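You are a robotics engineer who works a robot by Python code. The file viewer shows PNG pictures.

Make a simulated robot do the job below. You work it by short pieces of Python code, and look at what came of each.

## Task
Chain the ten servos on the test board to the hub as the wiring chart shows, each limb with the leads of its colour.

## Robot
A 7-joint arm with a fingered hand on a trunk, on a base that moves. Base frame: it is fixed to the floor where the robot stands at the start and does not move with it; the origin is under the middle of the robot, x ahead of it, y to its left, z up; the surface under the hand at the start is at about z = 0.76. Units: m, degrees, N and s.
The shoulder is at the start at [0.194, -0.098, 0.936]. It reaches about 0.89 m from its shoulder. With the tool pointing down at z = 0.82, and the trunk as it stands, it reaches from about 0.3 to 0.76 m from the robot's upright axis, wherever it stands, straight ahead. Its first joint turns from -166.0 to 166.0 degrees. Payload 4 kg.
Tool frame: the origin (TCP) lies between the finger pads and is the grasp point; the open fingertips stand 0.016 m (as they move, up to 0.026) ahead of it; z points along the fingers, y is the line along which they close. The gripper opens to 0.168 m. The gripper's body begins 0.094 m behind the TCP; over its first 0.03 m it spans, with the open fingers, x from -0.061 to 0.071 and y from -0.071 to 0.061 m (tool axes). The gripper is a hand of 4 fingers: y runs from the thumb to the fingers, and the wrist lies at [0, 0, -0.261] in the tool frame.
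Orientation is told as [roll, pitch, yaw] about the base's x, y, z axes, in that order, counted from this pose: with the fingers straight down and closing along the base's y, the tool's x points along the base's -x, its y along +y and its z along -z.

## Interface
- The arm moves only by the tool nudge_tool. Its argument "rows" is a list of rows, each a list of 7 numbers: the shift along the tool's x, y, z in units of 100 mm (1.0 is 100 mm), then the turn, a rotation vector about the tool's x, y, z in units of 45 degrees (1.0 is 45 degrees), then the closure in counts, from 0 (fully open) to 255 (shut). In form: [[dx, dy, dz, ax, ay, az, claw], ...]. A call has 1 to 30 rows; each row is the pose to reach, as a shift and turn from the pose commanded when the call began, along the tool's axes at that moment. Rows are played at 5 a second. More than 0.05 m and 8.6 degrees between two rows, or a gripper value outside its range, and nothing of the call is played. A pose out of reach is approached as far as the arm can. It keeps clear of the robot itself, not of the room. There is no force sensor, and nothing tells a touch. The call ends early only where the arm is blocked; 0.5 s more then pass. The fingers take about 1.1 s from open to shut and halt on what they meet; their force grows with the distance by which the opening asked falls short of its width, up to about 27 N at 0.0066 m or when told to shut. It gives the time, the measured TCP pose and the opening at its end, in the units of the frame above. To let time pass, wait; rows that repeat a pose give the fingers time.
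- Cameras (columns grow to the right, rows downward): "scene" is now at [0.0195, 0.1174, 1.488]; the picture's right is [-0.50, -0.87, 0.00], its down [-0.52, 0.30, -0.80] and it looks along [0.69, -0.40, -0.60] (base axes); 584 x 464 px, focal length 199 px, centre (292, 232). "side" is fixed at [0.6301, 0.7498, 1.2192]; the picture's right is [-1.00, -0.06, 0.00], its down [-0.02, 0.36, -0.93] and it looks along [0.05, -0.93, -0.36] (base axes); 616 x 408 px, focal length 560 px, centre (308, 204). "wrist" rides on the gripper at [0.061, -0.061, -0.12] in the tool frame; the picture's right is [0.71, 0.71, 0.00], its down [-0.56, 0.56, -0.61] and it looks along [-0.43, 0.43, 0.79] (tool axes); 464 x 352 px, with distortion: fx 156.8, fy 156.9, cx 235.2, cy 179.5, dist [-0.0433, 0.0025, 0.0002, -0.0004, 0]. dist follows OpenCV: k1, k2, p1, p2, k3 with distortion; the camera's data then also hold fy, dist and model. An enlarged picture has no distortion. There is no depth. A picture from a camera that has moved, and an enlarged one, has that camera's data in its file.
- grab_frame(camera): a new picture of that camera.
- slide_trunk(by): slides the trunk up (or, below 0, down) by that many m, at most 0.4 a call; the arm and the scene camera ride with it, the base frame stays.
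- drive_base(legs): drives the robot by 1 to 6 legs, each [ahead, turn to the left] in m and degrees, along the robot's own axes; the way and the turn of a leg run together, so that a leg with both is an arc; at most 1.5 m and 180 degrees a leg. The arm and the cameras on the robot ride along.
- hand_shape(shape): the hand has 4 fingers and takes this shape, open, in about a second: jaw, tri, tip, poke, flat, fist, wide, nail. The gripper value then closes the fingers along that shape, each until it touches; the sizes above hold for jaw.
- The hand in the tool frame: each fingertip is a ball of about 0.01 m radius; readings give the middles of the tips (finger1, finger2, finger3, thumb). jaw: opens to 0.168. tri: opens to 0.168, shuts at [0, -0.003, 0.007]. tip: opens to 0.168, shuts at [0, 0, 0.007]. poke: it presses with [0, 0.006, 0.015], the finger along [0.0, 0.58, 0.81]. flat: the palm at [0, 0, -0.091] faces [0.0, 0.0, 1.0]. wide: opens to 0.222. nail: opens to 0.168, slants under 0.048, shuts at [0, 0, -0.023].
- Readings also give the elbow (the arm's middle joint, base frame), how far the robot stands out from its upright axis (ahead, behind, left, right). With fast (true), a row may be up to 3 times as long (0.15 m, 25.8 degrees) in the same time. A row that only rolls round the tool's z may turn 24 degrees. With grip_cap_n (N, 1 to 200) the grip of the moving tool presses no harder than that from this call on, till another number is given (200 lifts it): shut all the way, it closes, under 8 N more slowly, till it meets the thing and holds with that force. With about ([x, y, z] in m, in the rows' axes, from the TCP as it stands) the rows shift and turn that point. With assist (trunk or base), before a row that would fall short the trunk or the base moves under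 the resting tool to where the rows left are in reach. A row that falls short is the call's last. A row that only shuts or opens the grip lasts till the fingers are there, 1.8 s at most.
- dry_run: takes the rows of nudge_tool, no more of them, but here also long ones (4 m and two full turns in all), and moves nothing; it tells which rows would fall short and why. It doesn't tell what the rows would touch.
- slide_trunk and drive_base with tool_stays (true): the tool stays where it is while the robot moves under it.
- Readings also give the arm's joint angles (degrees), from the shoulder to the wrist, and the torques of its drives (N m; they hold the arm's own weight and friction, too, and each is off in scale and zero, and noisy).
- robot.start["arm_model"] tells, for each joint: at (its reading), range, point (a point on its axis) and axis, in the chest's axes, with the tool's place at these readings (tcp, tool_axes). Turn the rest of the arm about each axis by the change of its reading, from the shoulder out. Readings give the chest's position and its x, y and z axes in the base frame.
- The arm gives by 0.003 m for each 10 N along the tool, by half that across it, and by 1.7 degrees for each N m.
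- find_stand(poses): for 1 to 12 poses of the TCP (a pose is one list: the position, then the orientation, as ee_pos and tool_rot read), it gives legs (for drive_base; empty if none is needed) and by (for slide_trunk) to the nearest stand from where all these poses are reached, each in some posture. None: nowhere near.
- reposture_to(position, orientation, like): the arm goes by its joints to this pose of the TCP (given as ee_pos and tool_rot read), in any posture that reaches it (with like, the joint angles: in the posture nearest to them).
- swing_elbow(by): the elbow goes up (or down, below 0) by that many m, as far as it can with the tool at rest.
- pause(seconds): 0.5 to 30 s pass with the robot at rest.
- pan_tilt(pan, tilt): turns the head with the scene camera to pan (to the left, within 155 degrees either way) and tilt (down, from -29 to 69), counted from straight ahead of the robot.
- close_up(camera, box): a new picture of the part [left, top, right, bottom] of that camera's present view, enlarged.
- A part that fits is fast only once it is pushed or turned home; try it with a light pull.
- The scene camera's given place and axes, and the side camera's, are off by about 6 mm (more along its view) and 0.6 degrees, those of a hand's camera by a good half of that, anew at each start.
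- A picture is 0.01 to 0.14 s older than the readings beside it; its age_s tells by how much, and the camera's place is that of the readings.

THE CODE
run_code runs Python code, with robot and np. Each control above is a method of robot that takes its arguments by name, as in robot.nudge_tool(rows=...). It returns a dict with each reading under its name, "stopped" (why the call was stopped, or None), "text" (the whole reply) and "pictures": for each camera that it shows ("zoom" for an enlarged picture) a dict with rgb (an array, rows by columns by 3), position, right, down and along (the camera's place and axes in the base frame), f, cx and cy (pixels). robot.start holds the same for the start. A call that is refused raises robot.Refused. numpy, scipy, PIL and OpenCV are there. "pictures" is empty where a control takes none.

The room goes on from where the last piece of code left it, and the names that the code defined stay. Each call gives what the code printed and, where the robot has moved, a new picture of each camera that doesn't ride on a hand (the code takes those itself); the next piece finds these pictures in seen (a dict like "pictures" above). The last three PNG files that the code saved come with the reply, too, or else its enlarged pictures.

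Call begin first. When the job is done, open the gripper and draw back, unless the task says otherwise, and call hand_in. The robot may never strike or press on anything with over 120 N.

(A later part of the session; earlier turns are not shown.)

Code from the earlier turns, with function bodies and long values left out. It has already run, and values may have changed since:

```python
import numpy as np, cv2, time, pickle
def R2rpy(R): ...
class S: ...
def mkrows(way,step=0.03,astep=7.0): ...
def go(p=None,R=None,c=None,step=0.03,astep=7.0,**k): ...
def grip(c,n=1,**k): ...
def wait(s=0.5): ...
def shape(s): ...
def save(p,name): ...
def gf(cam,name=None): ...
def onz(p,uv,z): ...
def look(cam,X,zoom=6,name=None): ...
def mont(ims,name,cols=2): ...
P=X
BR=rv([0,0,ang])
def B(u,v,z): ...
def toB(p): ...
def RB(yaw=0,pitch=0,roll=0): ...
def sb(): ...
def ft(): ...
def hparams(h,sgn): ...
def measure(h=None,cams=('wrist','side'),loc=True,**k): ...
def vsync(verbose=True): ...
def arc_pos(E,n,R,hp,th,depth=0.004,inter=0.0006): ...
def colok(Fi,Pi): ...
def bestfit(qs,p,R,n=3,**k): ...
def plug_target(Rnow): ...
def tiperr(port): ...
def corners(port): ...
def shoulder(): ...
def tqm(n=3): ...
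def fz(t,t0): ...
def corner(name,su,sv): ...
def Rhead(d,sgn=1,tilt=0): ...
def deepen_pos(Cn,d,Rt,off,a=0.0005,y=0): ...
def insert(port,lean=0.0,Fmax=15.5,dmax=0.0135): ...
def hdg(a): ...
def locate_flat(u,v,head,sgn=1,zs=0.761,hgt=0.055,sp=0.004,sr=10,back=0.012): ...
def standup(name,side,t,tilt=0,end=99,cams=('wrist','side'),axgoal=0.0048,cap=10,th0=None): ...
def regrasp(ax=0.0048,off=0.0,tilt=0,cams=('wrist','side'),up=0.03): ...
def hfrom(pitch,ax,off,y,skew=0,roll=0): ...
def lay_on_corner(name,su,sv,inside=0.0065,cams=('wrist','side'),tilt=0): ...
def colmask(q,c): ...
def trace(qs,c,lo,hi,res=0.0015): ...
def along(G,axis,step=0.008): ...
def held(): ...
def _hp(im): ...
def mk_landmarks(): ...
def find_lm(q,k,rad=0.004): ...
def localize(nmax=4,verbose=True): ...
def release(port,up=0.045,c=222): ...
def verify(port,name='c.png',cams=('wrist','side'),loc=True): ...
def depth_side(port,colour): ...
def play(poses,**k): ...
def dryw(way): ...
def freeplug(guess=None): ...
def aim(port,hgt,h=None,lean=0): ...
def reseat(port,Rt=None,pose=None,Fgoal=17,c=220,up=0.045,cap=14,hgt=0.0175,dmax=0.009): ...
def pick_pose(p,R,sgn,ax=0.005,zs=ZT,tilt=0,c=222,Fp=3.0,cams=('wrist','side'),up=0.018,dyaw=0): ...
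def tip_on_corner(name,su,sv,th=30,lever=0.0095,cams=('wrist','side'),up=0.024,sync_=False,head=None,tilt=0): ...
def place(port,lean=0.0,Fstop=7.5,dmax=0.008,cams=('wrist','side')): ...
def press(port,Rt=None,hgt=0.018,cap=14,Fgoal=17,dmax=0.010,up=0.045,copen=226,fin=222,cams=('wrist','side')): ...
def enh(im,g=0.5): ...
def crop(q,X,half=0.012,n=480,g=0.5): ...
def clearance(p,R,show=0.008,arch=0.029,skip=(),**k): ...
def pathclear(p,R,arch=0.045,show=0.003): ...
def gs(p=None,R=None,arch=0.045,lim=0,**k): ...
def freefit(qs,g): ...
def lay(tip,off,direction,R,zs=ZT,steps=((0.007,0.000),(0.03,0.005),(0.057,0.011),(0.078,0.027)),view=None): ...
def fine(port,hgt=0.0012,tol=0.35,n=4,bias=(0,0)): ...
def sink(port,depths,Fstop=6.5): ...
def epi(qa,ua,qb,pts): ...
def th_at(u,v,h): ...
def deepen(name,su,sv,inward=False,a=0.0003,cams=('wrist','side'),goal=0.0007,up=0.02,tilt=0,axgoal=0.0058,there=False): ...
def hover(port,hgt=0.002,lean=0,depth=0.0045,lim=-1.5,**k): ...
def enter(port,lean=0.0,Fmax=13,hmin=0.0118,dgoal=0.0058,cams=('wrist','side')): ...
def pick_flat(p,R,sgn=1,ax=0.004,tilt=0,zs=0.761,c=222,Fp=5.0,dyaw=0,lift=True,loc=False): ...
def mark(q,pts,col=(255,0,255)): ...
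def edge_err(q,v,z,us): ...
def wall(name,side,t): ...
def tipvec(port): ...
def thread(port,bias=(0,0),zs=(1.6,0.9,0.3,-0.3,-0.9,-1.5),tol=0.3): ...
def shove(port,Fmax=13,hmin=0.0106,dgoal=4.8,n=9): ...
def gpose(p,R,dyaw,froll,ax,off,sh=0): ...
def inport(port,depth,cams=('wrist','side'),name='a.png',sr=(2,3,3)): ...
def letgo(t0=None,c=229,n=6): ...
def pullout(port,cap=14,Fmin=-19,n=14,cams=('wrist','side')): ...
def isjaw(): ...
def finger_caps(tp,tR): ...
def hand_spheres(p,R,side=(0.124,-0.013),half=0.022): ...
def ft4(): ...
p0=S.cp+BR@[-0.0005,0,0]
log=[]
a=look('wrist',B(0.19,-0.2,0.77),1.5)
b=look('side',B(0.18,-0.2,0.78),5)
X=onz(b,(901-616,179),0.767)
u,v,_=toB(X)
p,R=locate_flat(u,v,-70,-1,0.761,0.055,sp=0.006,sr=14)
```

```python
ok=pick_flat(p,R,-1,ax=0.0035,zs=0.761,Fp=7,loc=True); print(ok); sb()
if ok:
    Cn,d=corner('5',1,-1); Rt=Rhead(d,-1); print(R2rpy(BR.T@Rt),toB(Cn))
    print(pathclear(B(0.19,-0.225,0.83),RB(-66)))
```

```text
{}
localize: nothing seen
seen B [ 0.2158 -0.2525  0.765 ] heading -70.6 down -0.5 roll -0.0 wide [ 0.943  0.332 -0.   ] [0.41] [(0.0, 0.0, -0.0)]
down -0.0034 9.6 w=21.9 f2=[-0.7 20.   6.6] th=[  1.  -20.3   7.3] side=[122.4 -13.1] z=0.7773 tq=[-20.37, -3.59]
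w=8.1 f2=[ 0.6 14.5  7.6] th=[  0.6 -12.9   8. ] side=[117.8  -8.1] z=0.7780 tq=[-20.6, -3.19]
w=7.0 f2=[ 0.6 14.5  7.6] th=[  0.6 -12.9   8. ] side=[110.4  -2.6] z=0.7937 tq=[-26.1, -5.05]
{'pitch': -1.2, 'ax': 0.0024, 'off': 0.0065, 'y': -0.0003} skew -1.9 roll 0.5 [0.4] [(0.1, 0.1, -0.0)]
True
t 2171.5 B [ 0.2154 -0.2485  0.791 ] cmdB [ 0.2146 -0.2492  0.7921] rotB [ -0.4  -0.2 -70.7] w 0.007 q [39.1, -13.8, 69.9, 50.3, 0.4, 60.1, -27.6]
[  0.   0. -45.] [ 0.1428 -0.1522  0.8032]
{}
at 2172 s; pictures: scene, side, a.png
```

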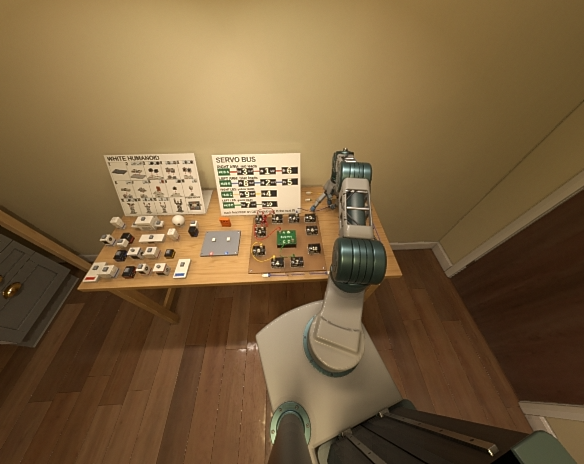

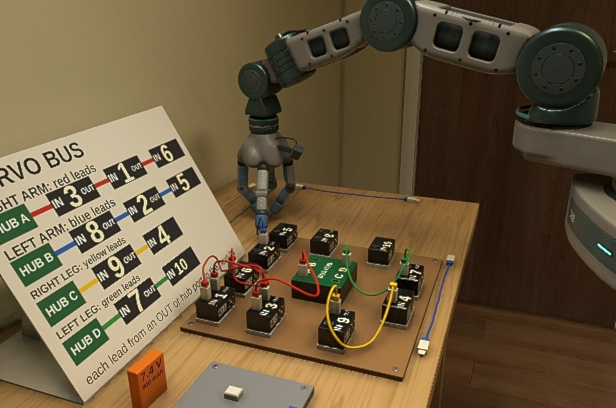

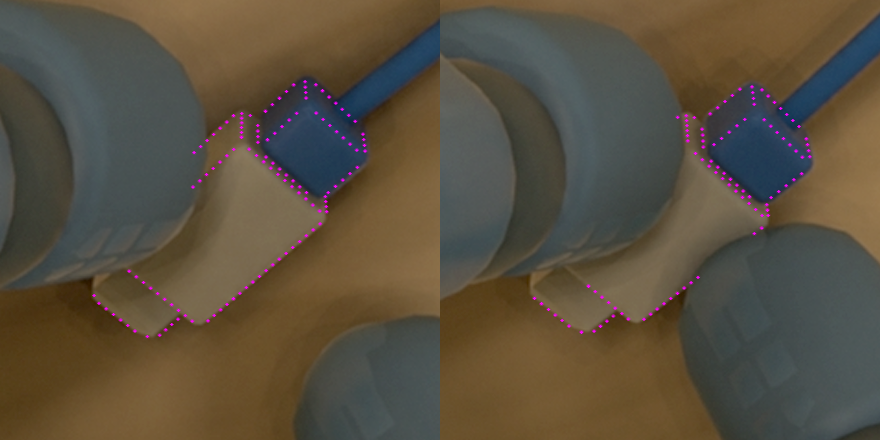

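```python
gs(B(0.195,-0.225,0.826),RB(-66),step=0.005,astep=3); held()
gs(B(0.1428,-0.1522,0.830),RB(-45),step=0.005,astep=3); held()
Cn,d=corner('5',1,-1); Rt=Rhead(d,-1); pd=deepen_pos(Cn,d,Rt,0.008,0.0003,0)
go(pd+[0,0,0.004],Rt,step=0.003); wait(0.5); held(); vsync(); measure(loc=False,n=2,sr=(4,10,4)); print(ft())
q=look('side',B(0.15,-0.12,0.8),5); q2=gf('wrist'); mont([q,q2],'b.png')
```

```text
loc 8 d [-0.1 -0.8 -0.8] sig [0.17 0.19 0.13] res 11.2 tcp-cmd [0.52 0.65 0.05]
{'pitch': -1.1, 'ax': 0.0025, 'off': 0.007, 'y': -0.0001} skew -2.8 roll 2.9 [0.43, 0.39] [(0.0, 0.2, -0.2)]
w=7.1 f2=[ 0.6 14.5  7.6] th=[  0.6 -12.9   8. ] side=[110.4  -2.6] z=0.8258 tq=[-22.86, -4.65]
at 2179 s; pictures: scene, side, a.png, b.png
```

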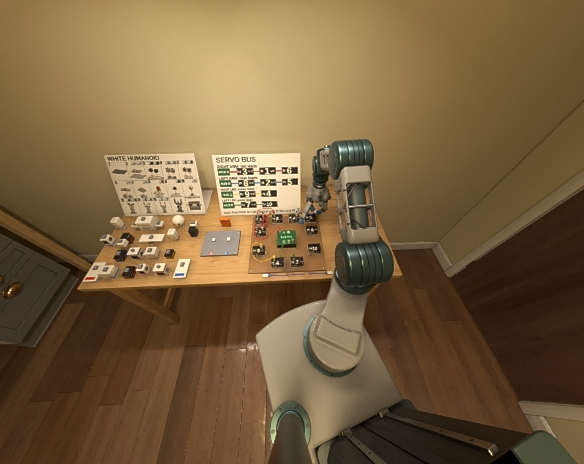

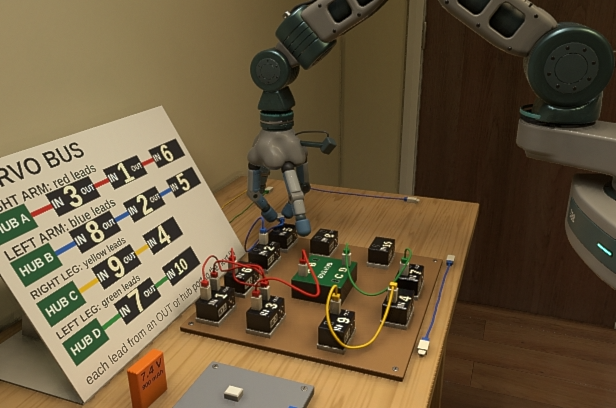

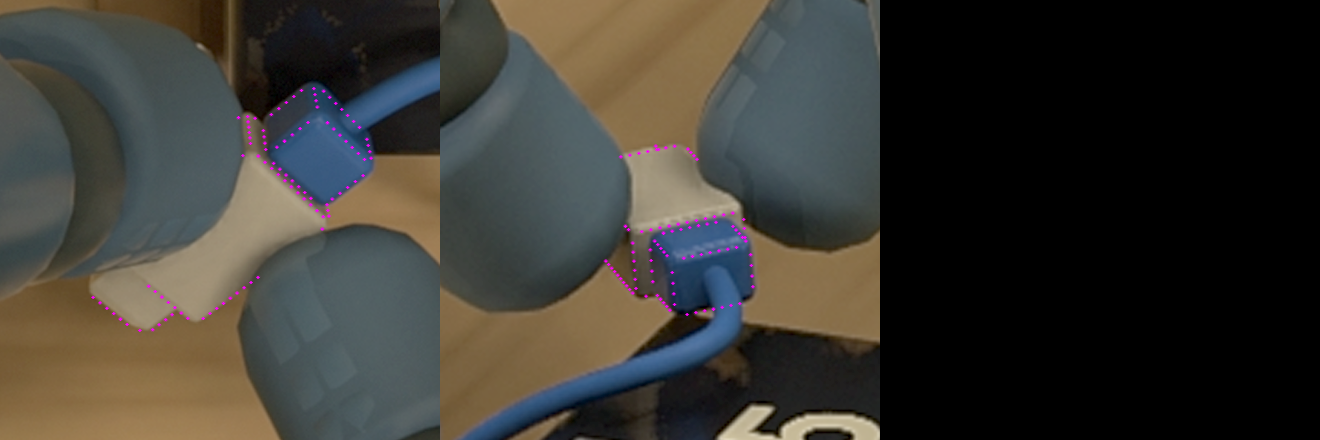

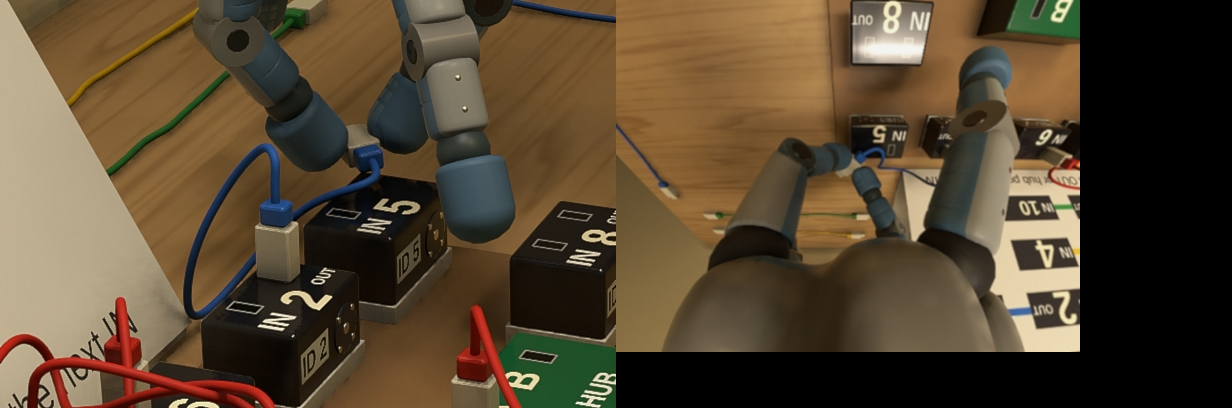

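```python
deepen('5',1,-1,there=True); sb()
```

```text
{'pinch+1/s5': 0.8, 'pinch-1/s5': 0.8}
{'pitch': 5.8, 'ax': 0.0045, 'off': 0.0016, 'y': -0.0002} skew -2.5 roll -0.0 [0.43, 0.41] [(0.0, 0.1, -0.2)]
{'pitch': 8.7, 'ax': 0.0048, 'off': -0.0005, 'y': 0.0004} skew -2.3 roll 0.7 [0.46, 0.41] [(0.5, 2.6, -1.0)]
{'pitch': 5.2, 'ax': 0.005, 'off': -0.0003, 'y': 0.0002} skew -2.5 roll 2.9 [0.45, 0.44] [(0.0, 0.0, -0.0)]
w=7.2 f2=[ 0.3 11.9  5.1] th=[  0.1 -12.3   5.1] side=[110.4  -2.6] z=0.8367 tq=[-22.27, -4.51]
t 2186.4 B [ 0.1421 -0.1518  0.8367] cmdB [ 0.1421 -0.1518  0.8367] rotB [ -0.1   0.  -45. ] w 0.0072 q [43.4, -30.4, 46.6, 85.3, 0.1, 48.2, -40.7]
at 2186 s; pictures: scene, side, a.png
```

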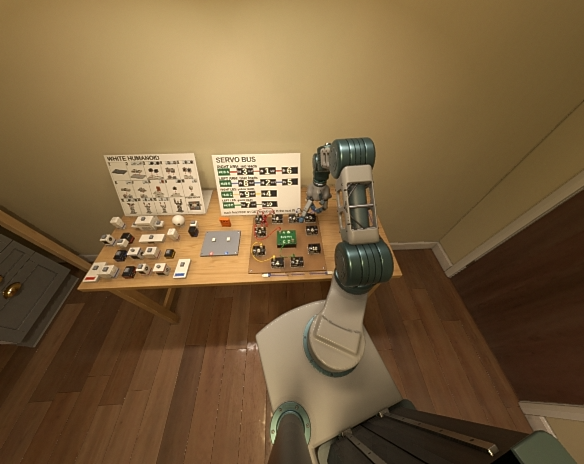

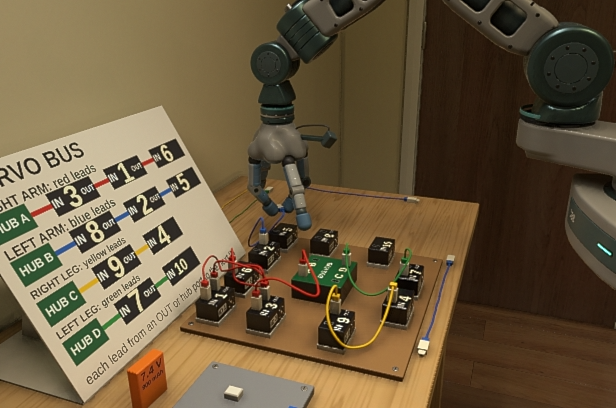

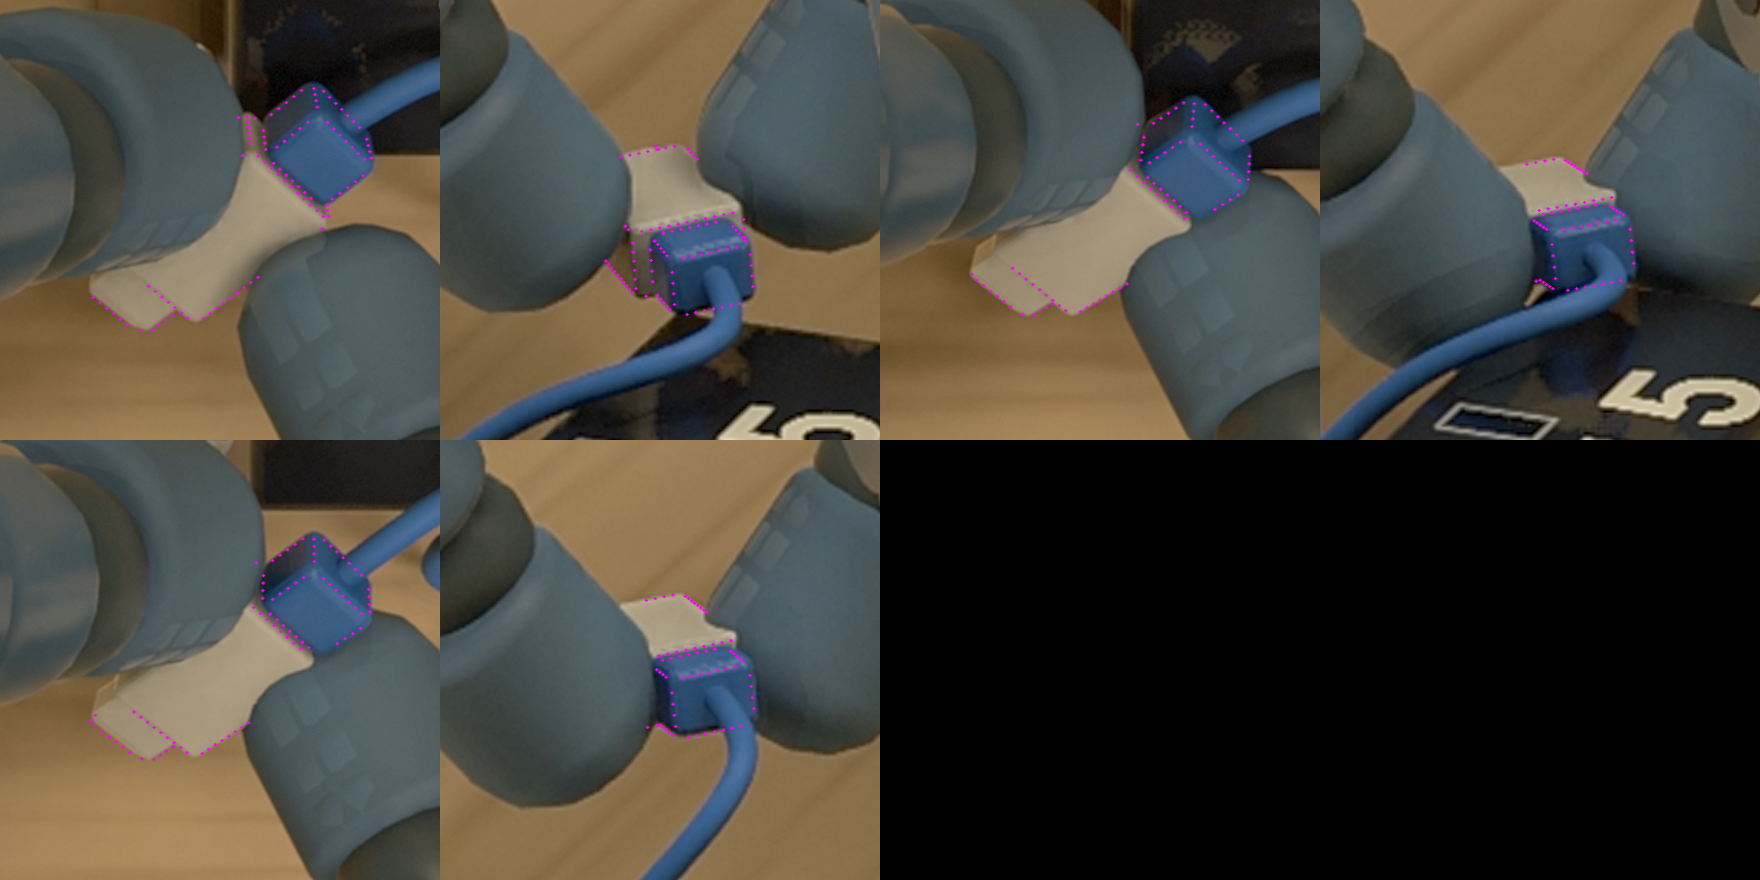

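```python
tip_on_corner('5',1,-1,th=33)
E,n=wall('5','F',-0.137); Rt=Rhead(n,-1,0); hp=hparams(S.h,-1); p0=arc_pos(E,n,Rt,hp,hp['pitch'],depth=0.003); print(toB(p0),R2rpy(BR.T@Rt))
print(clearance(p0-n*0.004,Rt,side=(0.112,-0.003),half=0.014,show=0.012))
way=[(B(0.15,-0.185,0.862),RB(-60)),(B(0.15,-0.19,0.862),RB(-120)),(B(0.16,-0.16,0.855),RB(-179)),(p0,Rt)]
print(dryw(way))
```

```text
{}
{'pitch': 20.8, 'ax': 0.0058, 'off': 0.0, 'y': 0.0012} skew -4.4 roll 1.8 [0.44, 0.39] [(0.0, 0.2, -0.0), (0.0, 0.3, -0.0)]
[ 0.1638 -0.1358  0.814 ] [  0.   0. 180.]
{'side-1/s8': 3.3, 'cam/chart': 7.0}
every row is in reach
at 2194 s; pictures: scene, side, a.png
```

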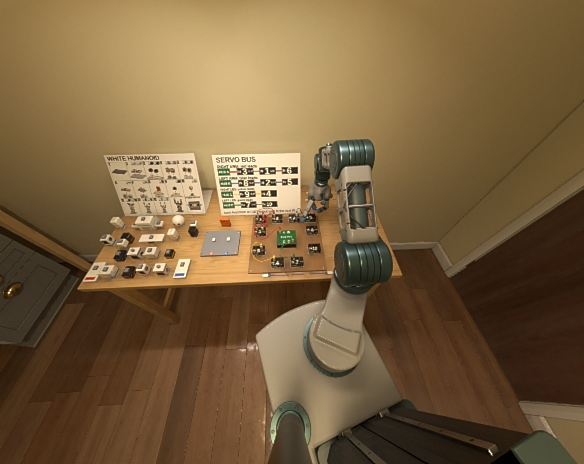

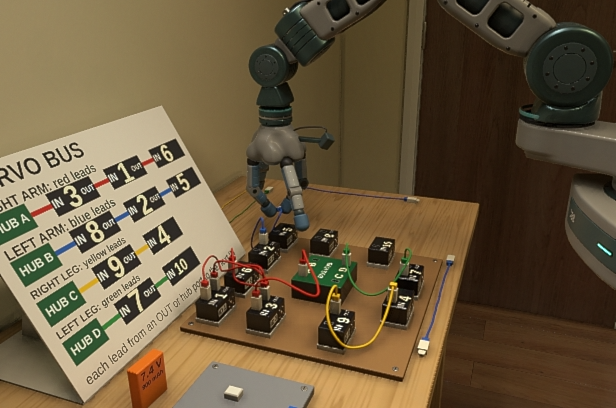

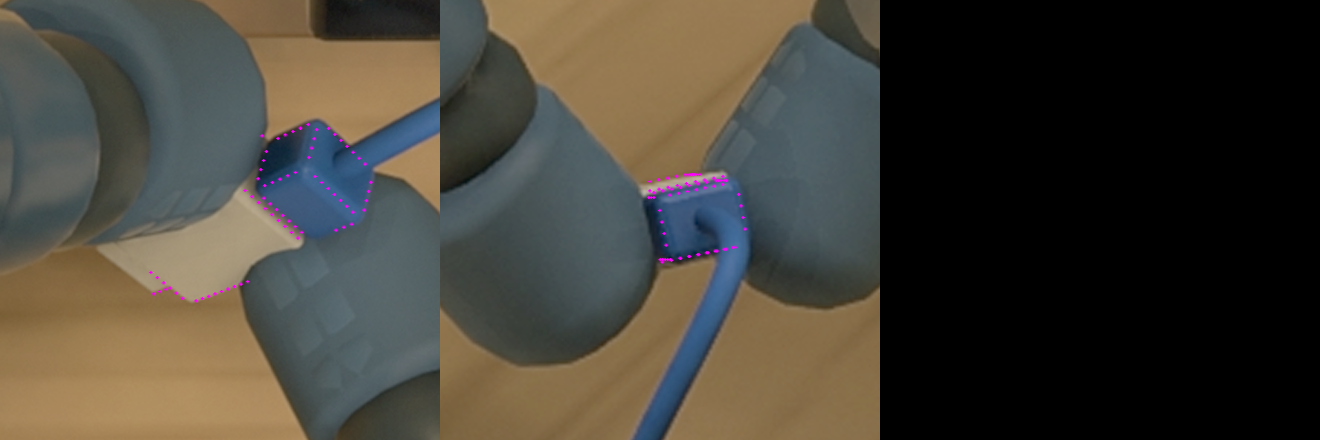

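```python
gs(B(0.15,-0.19,0.858),RB(-55),step=0.006,astep=4); gs(B(0.15,-0.195,0.858),RB(-120),step=0.006,astep=5); gs(B(0.16,-0.165,0.852),RB(-179),step=0.006,astep=5); held()
standup('5','F',-0.137,0,end=99); sb()
```

```text
{'side-1/s8': 3.3}
loc 6 d [-0.4  0.4  0. ] sig [0.12 0.21 0.4 ] res 18.2 tcp-cmd [ 0.17 -0.8  -1.34]
{'pitch': 24.9, 'ax': 0.0053, 'off': -0.0005, 'y': 0.0009} skew -3.2 roll -1.9 [0.39, 0.41] [(0.0, 0.0, -0.0)]
{'pitch': 46.5, 'ax': 0.004, 'off': -0.0008, 'y': 0.0004} skew -1.7 roll -0.4 [0.39, 0.38] [(0.1, 0.3, -0.1)]
{'pitch': 92.1, 'ax': 0.0043, 'off': 0.0006, 'y': 0.0014} skew -0.3 roll -0.3 [0.38, 0.25] [(0.0, 0.1, -0.8), (0.0, 0.2, -0.8), (0.0, 0.0, -1.2)]
w=6.2 f2=[-0.1 11.5  6.4] th=[ -0.3 -10.6   6. ] side=[97.8  3.9] z=0.8380 tq=[-21.95, -4.35]
t 2216.6 B [ 0.1476 -0.1358  0.838 ] cmdB [ 0.1476 -0.1358  0.838 ] rotB [  -0.    -0.3 -180. ] w 0.0062 q [27.3, -10.8, 44.8, 88.3, 0.0, 47.2, 90.6]
at 2217 s; pictures: scene, side, a.png
```

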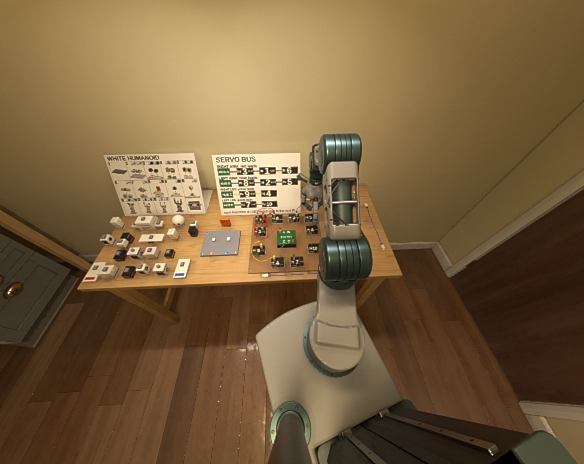

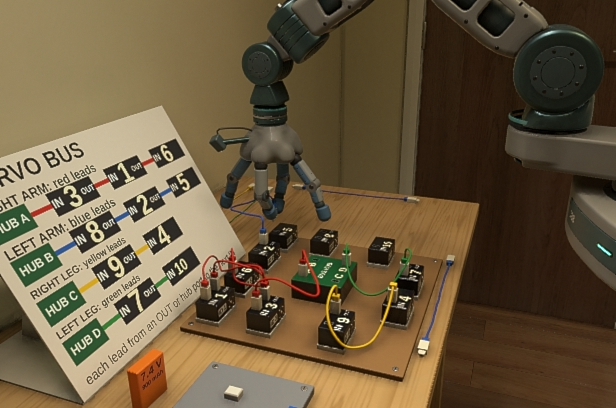

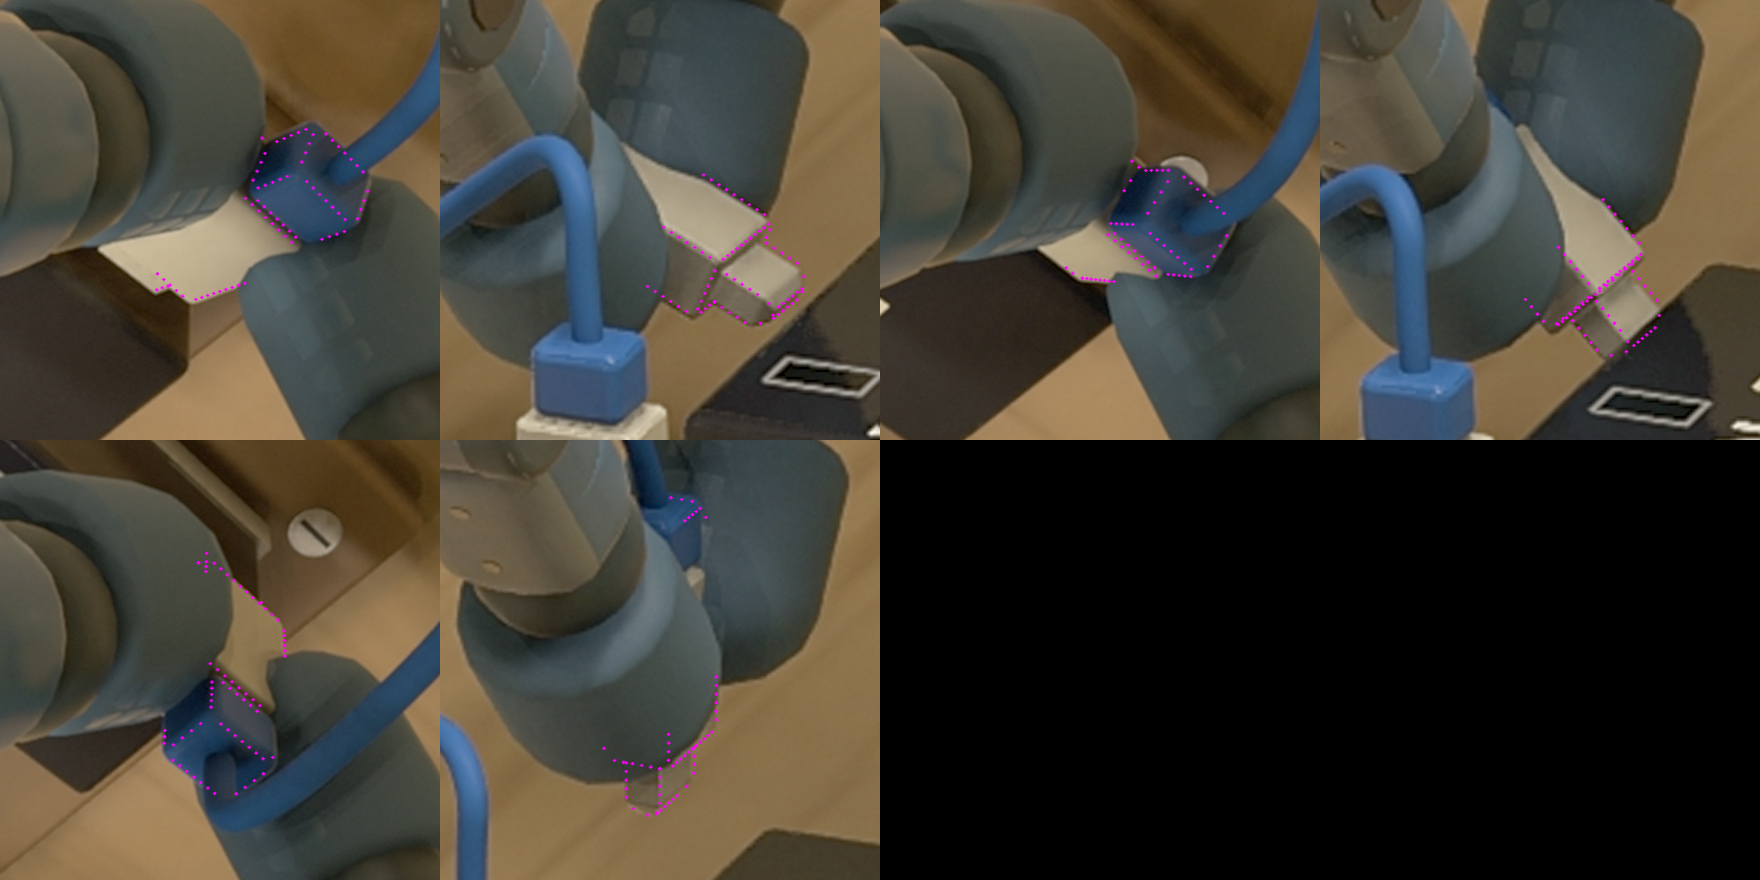

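```python
X=B(0.18,-0.1,0.83)
a=gf('wrist'); b=look('side',X,4); c=look('scene',X,6); mont([a,b,c],'a.png',3)
a2=look('wrist',X,1.6)
G=trace([a2,b],'blue',(0.1,-0.2,0.76),(0.3,0.0,0.9),res=0.002); print(len(G)); print(along(G,0,0.01).round(3))
```

```text
601
[[ 0.126 -0.054  0.832  0.   ]
 [ 0.136 -0.062  0.83   0.036]
 [ 0.146 -0.138  0.842  0.076]
 [ 0.156 -0.072  0.858  0.076]
 [ 0.166 -0.076  0.856  0.024]
 [ 0.176 -0.08   0.853  0.022]
 [ 0.186 -0.165  0.796  0.096]
 [ 0.196 -0.178  0.768  0.096]
 [ 0.206 -0.138  0.838  0.06 ]
 [ 0.216 -0.119  0.835  0.048]
 [ 0.226 -0.124  0.826  0.01 ]]
at 2217 s; pictures: a.png
```

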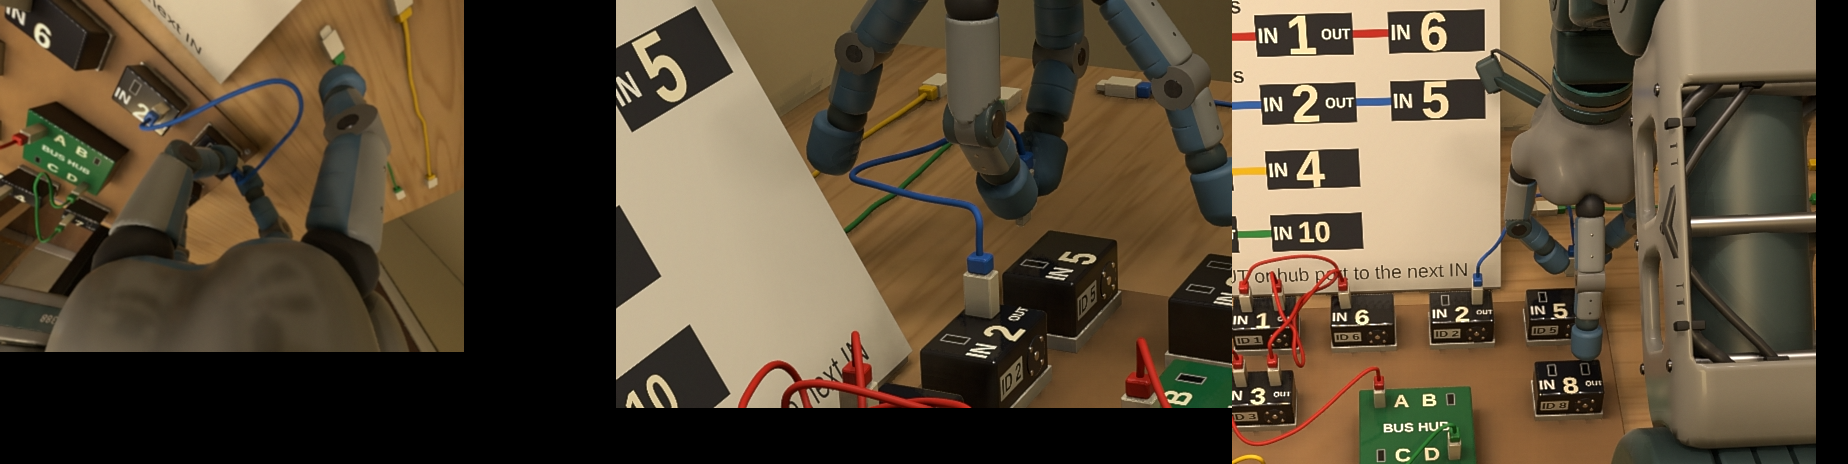

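```python
print([j['range'] for j in robot.start['arm_model']['joints']] if 'joints' in robot.start['arm_model'] else robot.start['arm_model'])
print(dryw([(B(0.145,-0.17,0.86),RB(-225)),(B(0.14,-0.15,0.87),RB(-270)),(B(0.132,-0.112,0.825),RB(-270))]))
```

```text
{'at': [36.23, -49.22, -19.45, 98.28, -0.02, 101.18, -76.99], 'range': [[-164.0, 164.0], [-135.0, 135.0], [-84.0, 118.0], [2.0, 147.0], [-84.0, 84.0], [-115.0, 115.0], [-172.0, 172.0]], 'point': [[0.06, 0.0, -0.1597], [0.1939, -0.0981, -0.0797], [0.1939, -0.0981, 0.0001], [0.1418, -0.1101, 0.2593], [0.3372, -0.0651, 0.3356], [0.4088, -0.0485, 0.3501], [0.4088, -0.0485, 0.2801]], 'axis': [[0.0, 0.0, -1.0], [0.0, 0.0, -1.0], [-0.2248, 0.9744, 0.0], [-0.2248, 0.9744, 0.0], [0.1888, 0.0436, -0.981], [-0.2251, 0.9743, -0.0001], [0.0, -0.0001, -1.0]], 'slides': [False, False, False, False, False, False, False], 'tcp': [0.4088, -0.0485, 0.0893], 'tool_axes': [[-1.0, 0.0, 0.0], [0.0, 1.0, -0.0001], [0.0, -0.0001, -1.0]]}
every row is in reach
at 2217 s; pictures: scene, side
```

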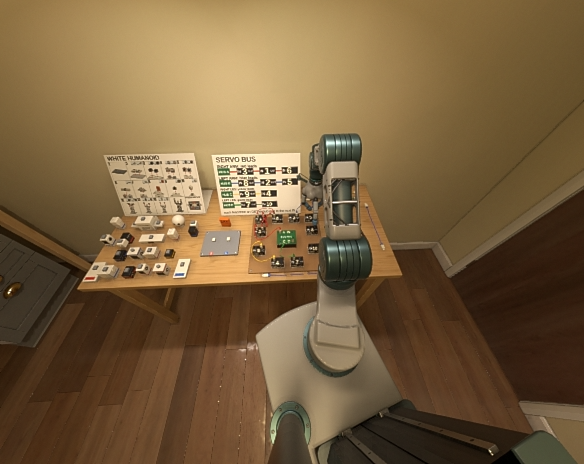

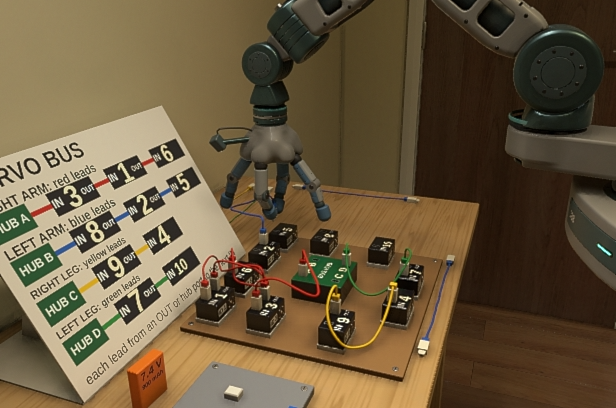

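```python
gs(B(0.145,-0.165,0.872),step=0.005,arch=0.055); gs(B(0.14,-0.165,0.875),RB(-90),step=0.005,astep=4,arch=0.055); gs(B(0.132,-0.112,0.875),step=0.005,arch=0.055)
gs(B(0.132,-0.112,0.845),step=0.004,arch=0.055); wait(0.5); held(); vsync()
measure(loc=False,sr=(3,10,3),n=3,name=None)
hover('i5',0.002); print(ft()); sb()
a=gf('wrist'); b=look('side',B(0.16,-0.1,0.83),5); mont([a,b],'b.png')
```

```text
way {'side+1/plug_o2': 2.4}
loc 10 d [-0.6 -0.3  1.1] sig [0.21 0.2  0.1 ] res 16.4 tcp-cmd [0.66 1.62 0.87]
{'pitch': 91.5, 'ax': 0.0036, 'off': 0.001, 'y': 0.0008} skew -1.5 roll -0.9 [0.37, 0.37] [(0.0, 0.0, -0.0), (0.0, 0.2, -0.4)]
rot [  1.5  -1.5 -89.2] {}
loc 10 d [ 0.7  0.3 -0.7] sig [0.2  0.18 0.08] res 19.1 tcp-cmd [-0.64 -0.33  0.56]
{'pitch': 92.0, 'ax': 0.0034, 'off': 0.0011, 'y': 0.0007} skew -2.0 roll -1.7 [0.37, 0.35] [(0.0, 0.0, -0.1), (0.0, 0.0, -0.1)]
  i5: tip du -1.02 dv -0.03 dz 2.72 mm; tilt about u 0.5 v 0.8 yaw -0.7
w=6.2 f2=[-0.1 11.5  6.4] th=[ -0.3 -10.6   6. ] side=[97.8  3.9] z=0.8328 tq=[-21.58, -4.32]
t 2231.8 B [ 0.1306 -0.1129  0.8328] cmdB [ 0.1306 -0.1129  0.8328] rotB [  1.3  -1.4 -89.1] w 0.0062 q [37.1, -28.4, 43.3, 92.8, 2.1, 42.8, 6.3]
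at 2232 s; pictures: scene, side, a.png, b.png
```

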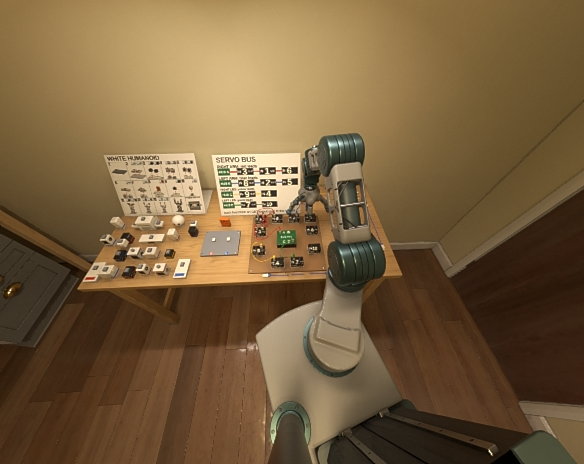

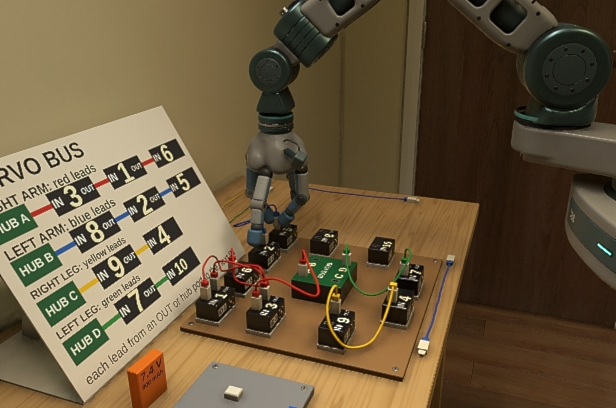

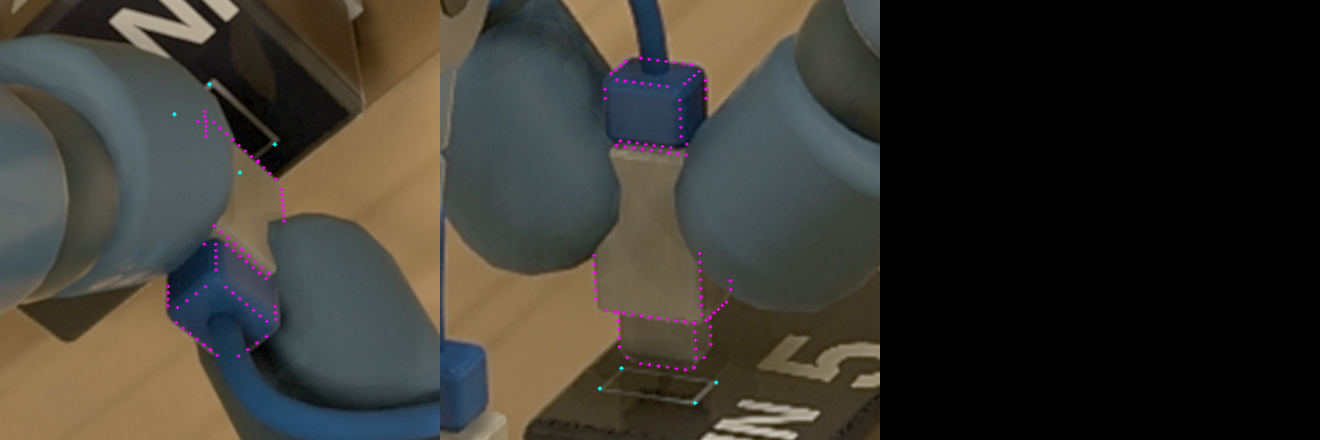

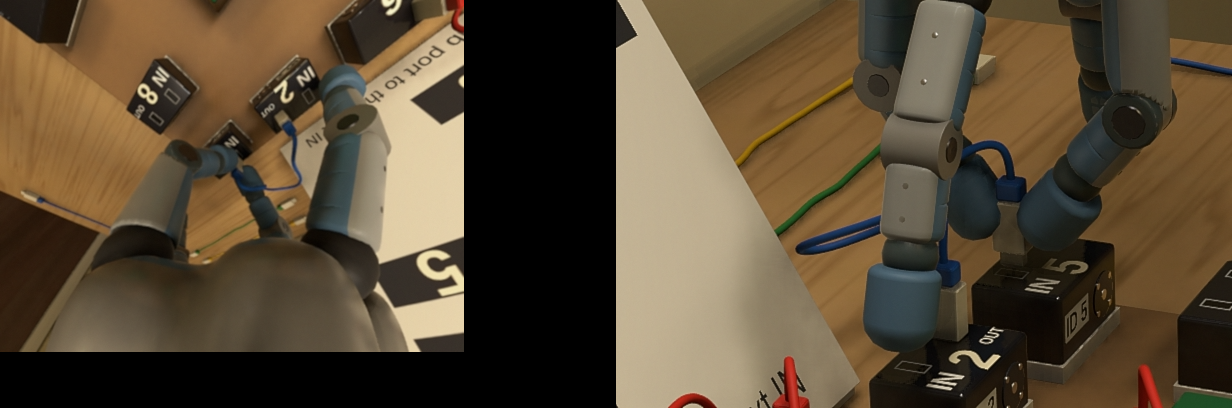

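```python
e,F=thread('i5',bias=(0,0.8)); print(e,F)
if F<6 and abs(e[0])<1.1 and abs(e[1]-0.8)<1.1 and e[2]<-0.6:
    ok=shove('i5',Fmax=12,dgoal=5.0); print(ok,S.depth,ft())
```

```text
thread [(-0.5, 1.5, 1.4, 0.2), (-0.4, 0.7, 1.2, 0.3), (0.2, 0.6, -0.1, 0.1), (0.3, 0.7, -0.1, 0.1), (-0.4, 1.7, -0.5, 3.3), (-0.2, 0.5, -1.0, 3.7)]
{'pitch': 94.7, 'ax': 0.0031, 'off': 0.0013, 'y': 0.0008} skew -2.3 roll -2.7 [0.39, 0.3] [(0.0, 0.1, -0.0)]
  i5: tip du -0.19 dv 1.64 dz -0.61 mm; tilt about u 2.7 v 0.6 yaw -0.6
[-0.193   1.6397 -0.606 ] 3.7
shove [(5.4, 1.1), (6.0, 1.4), (7.2, 2.3), (9.9, 2.8), (10.7, 2.9), (12.5, 3.4)]
{'pitch': 93.5, 'ax': 0.0018, 'off': 0.0012, 'y': 0.0006} skew -3.0 roll -3.4 [0.38, 0.3] [(0.0, 0.4, -0.1), (0.0, 0.3, -0.1)]
  i5: tip du -0.64 dv 1.46 dz -2.08 mm; tilt about u 1.6 v 1.1 yaw -1.4
False 0.0020769225735517427 w=6.8 f2=[-0.7 11.9  6.1] th=[ 0.5 -9.6  5.5] side=[97.8  3.9] z=0.8263 tq=[-15.22, -2.89]
at 2251 s; pictures: scene, side, a.png
```

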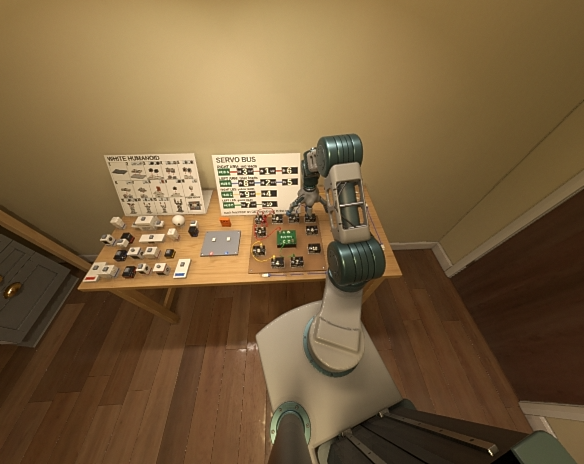

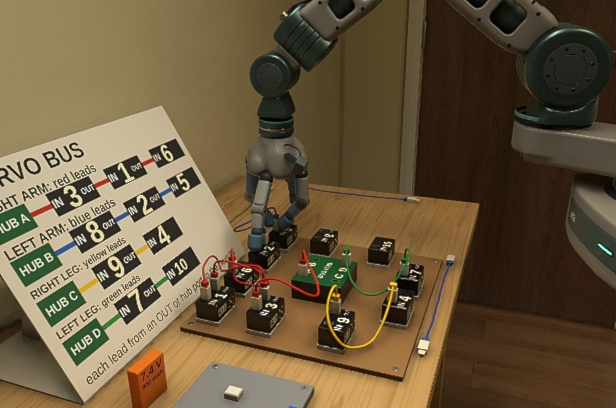

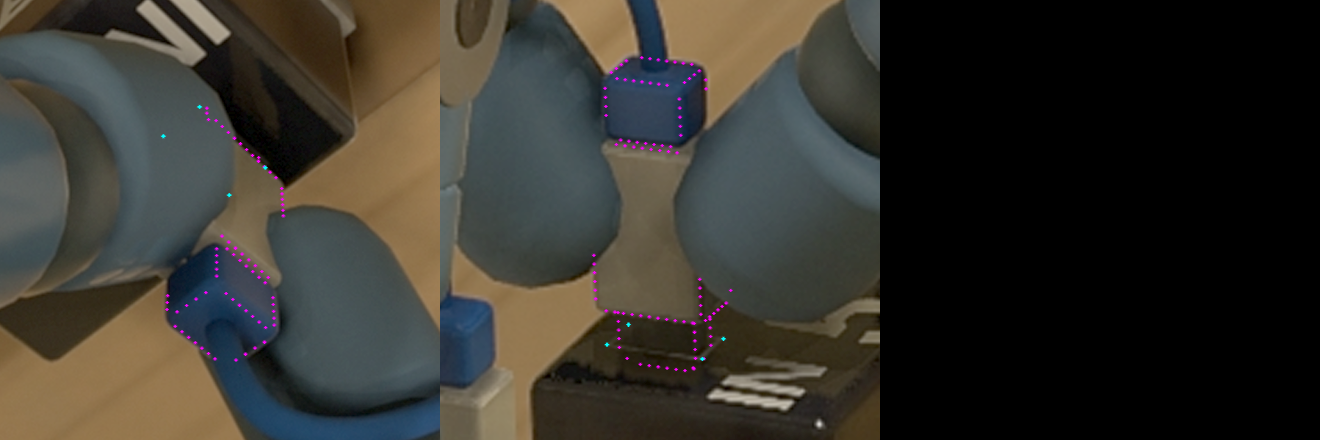

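```python
grip(255,grip_cap_n=14); wait(0.5); print(ft(),fz(tqm(1),S.t0))
go(S.cp+BR@[0.0004,-0.0008,0],step=0.001); print(fz(tqm(1),S.t0))
ok=shove('i5',Fmax=15.5,dgoal=5.0,n=4); print(ok,S.depth,ft())
```

```text
w=6.8 f2=[-0.7 11.9  6.1] th=[ 0.5 -9.6  5.5] side=[98.3  4.6] z=0.8254 tq=[-15.46, -2.75] 11.8
9.5
shove [(10.9, 3.4), (8.5, 5.5)]
{'pitch': 97.3, 'ax': 0.0022, 'off': 0.0012, 'y': 0.0008} skew -4.3 roll -2.9 [0.4, 0.29] [(0.0, 0.0, -0.0), (0.0, 0.1, -0.0)]
  i5: tip du -0.49 dv 1.38 dz -5.76 mm; tilt about u 5.3 v 2.7 yaw -0.6
True 0.005755848029225685 w=6.9 f2=[-0.7 11.9  6.1] th=[ 0.5 -9.6  5.5] side=[98.3  4.6] z=0.8229 tq=[-17.26, -3.28]
at 2255 s; pictures: scene, side, a.png
```

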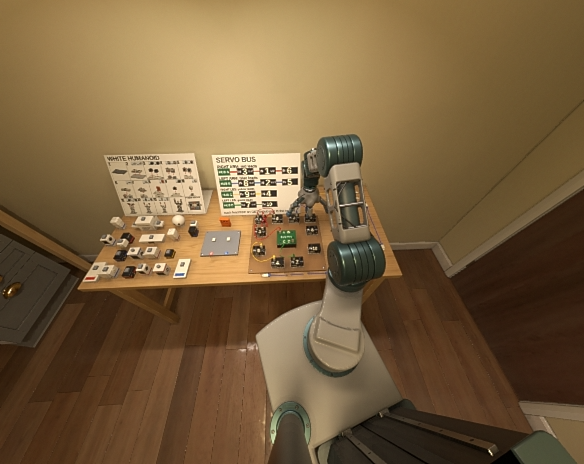

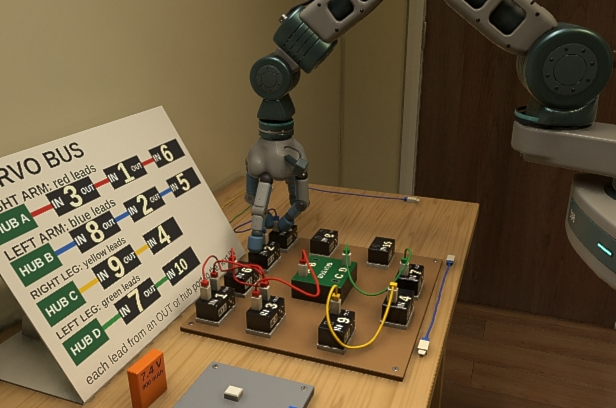

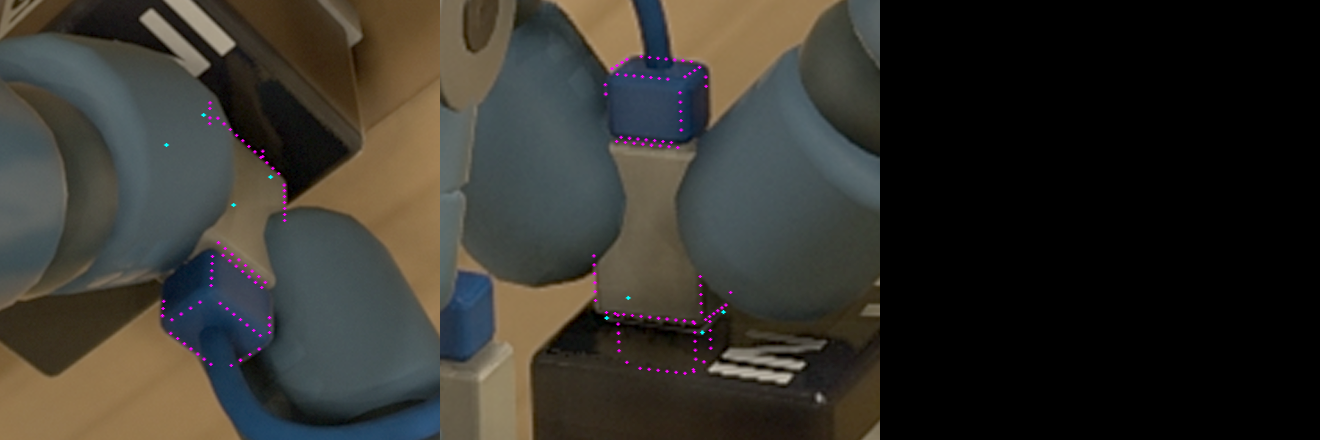

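```python
go(S.cp+BR@[0,0.0008,0],step=0.001)
letgo(c=229)
print(press('i5',RB(-90),hgt=0.017,dmax=0.012,copen=229,duv=(0,0.0007))); sb()
```

```text
ease [5.7, 3.5, 0.7]
w=17.1 f2=[-0.6 17.6  7.3] th=[  0.4 -17.    7.1] side=[124.  -12.8] z=0.8223 tq=[-21.55, -4.28]
w=7.8 f2=[-0.1 14.1  7. ] th=[  0.  -12.6   6.1] side=[114.5  -4.9] z=0.8262 tq=[-22.36, -4.86]
press [(6.0, -0.9), (6.6, -0.9), (8.5, -0.7), (11.8, 1.0), (13.5, 1.3), (15.0, 1.1), (15.7, 1.2), (15.6, 1.3), (17.2, 0.4)]
verify [0.36, 0.38]  i5: tip du -0.37 dv 1.08 dz -6.76 mm; tilt about u 0.5 v 1.7 yaw 1.6
True
t 2278.4 B [ 0.1321 -0.1104  0.8648] cmdB [ 0.1323 -0.111   0.8647] rotB [  0.2  -0.1 -90.1] w 0.0208 q [36.1, -26.1, 40.0, 91.0, 0.1, 48.9, 7.4]
at 2278 s; pictures: scene, side, c.png
```

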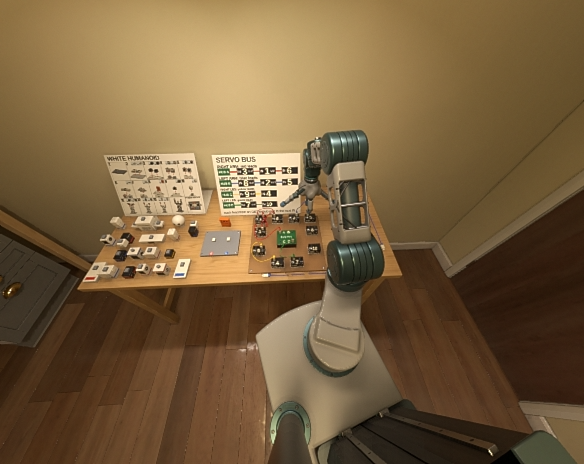

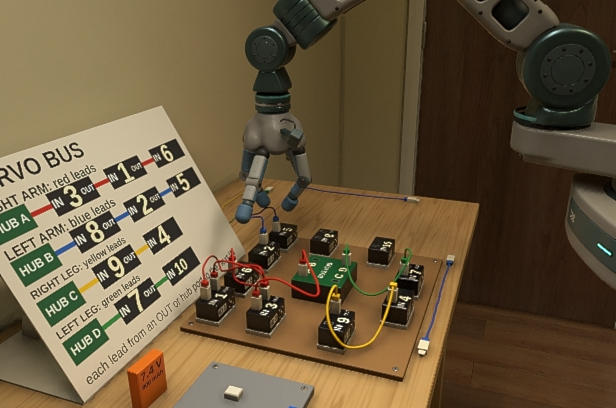

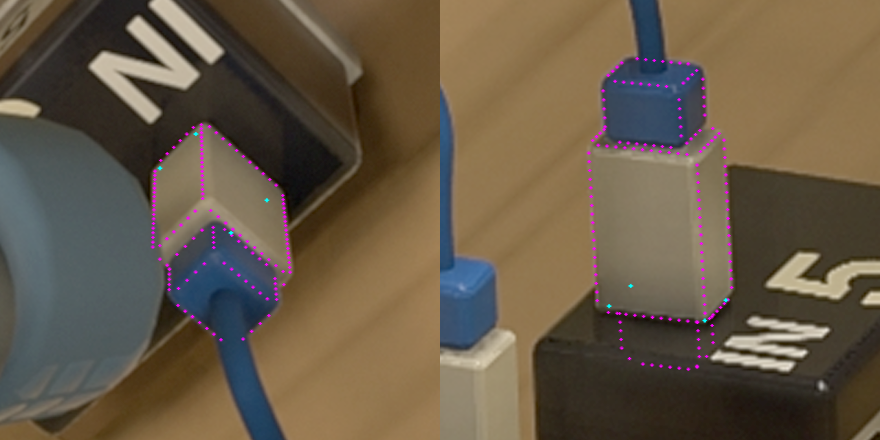

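```python
src='''
def carry(way,step=0.009,astep=5,arch=0.04,lim=0):
    """one smooth run through several poses, checked beforehand"""
    f=np.array(S.r['fingertips']); res={}; rows=mkrows([(np.array(p,float),R,S.c) for p,R in way],step,astep)
    for pp,RR,_ in rows:
        for k,v in clearance(pp,RR,show=0.003,arch=arch,side=(f[0,0],f[0,2]),half=(f[1,1]-f[3,1])/2).items(): res[k]=min(res.get(k,99),v)
    if res: print('way',res)
    assert all(v>=lim for v in res.values()),'way not clear'
    return play(rows)
'''
open('lib45.py','w').write(src); exec(src)
go(S.cp+[0,0,0.04],step=0.008); carry([(B(0.05,-0.25,0.91),RB(-50)),(B(-0.04,-0.44,0.88),RB(0))],step=0.02)
p,R=locate_flat(-0.049,-0.454,180,1,0.761,0.055,sp=0.005); sb()
```

```text
found B [-0.0499 -0.4533  0.765 ] heading 180.0 down -0.0 roll 0.1 wide [-0.    -1.     0.001] [0.42] [(0.0, 0.0, -0.0), (0.0, 0.0, -0.0)]
t 2287.1 B [-0.0407 -0.4456  0.8158] cmdB [-0.0406 -0.4456  0.816 ] rotB [ 0.1 -0.1 -0.3] w 0.027 q [79.2, -33.0, 38.9, 105.8, -0.3, 35.3, -118.4]
at 2287 s; pictures: scene, side, a.png
```

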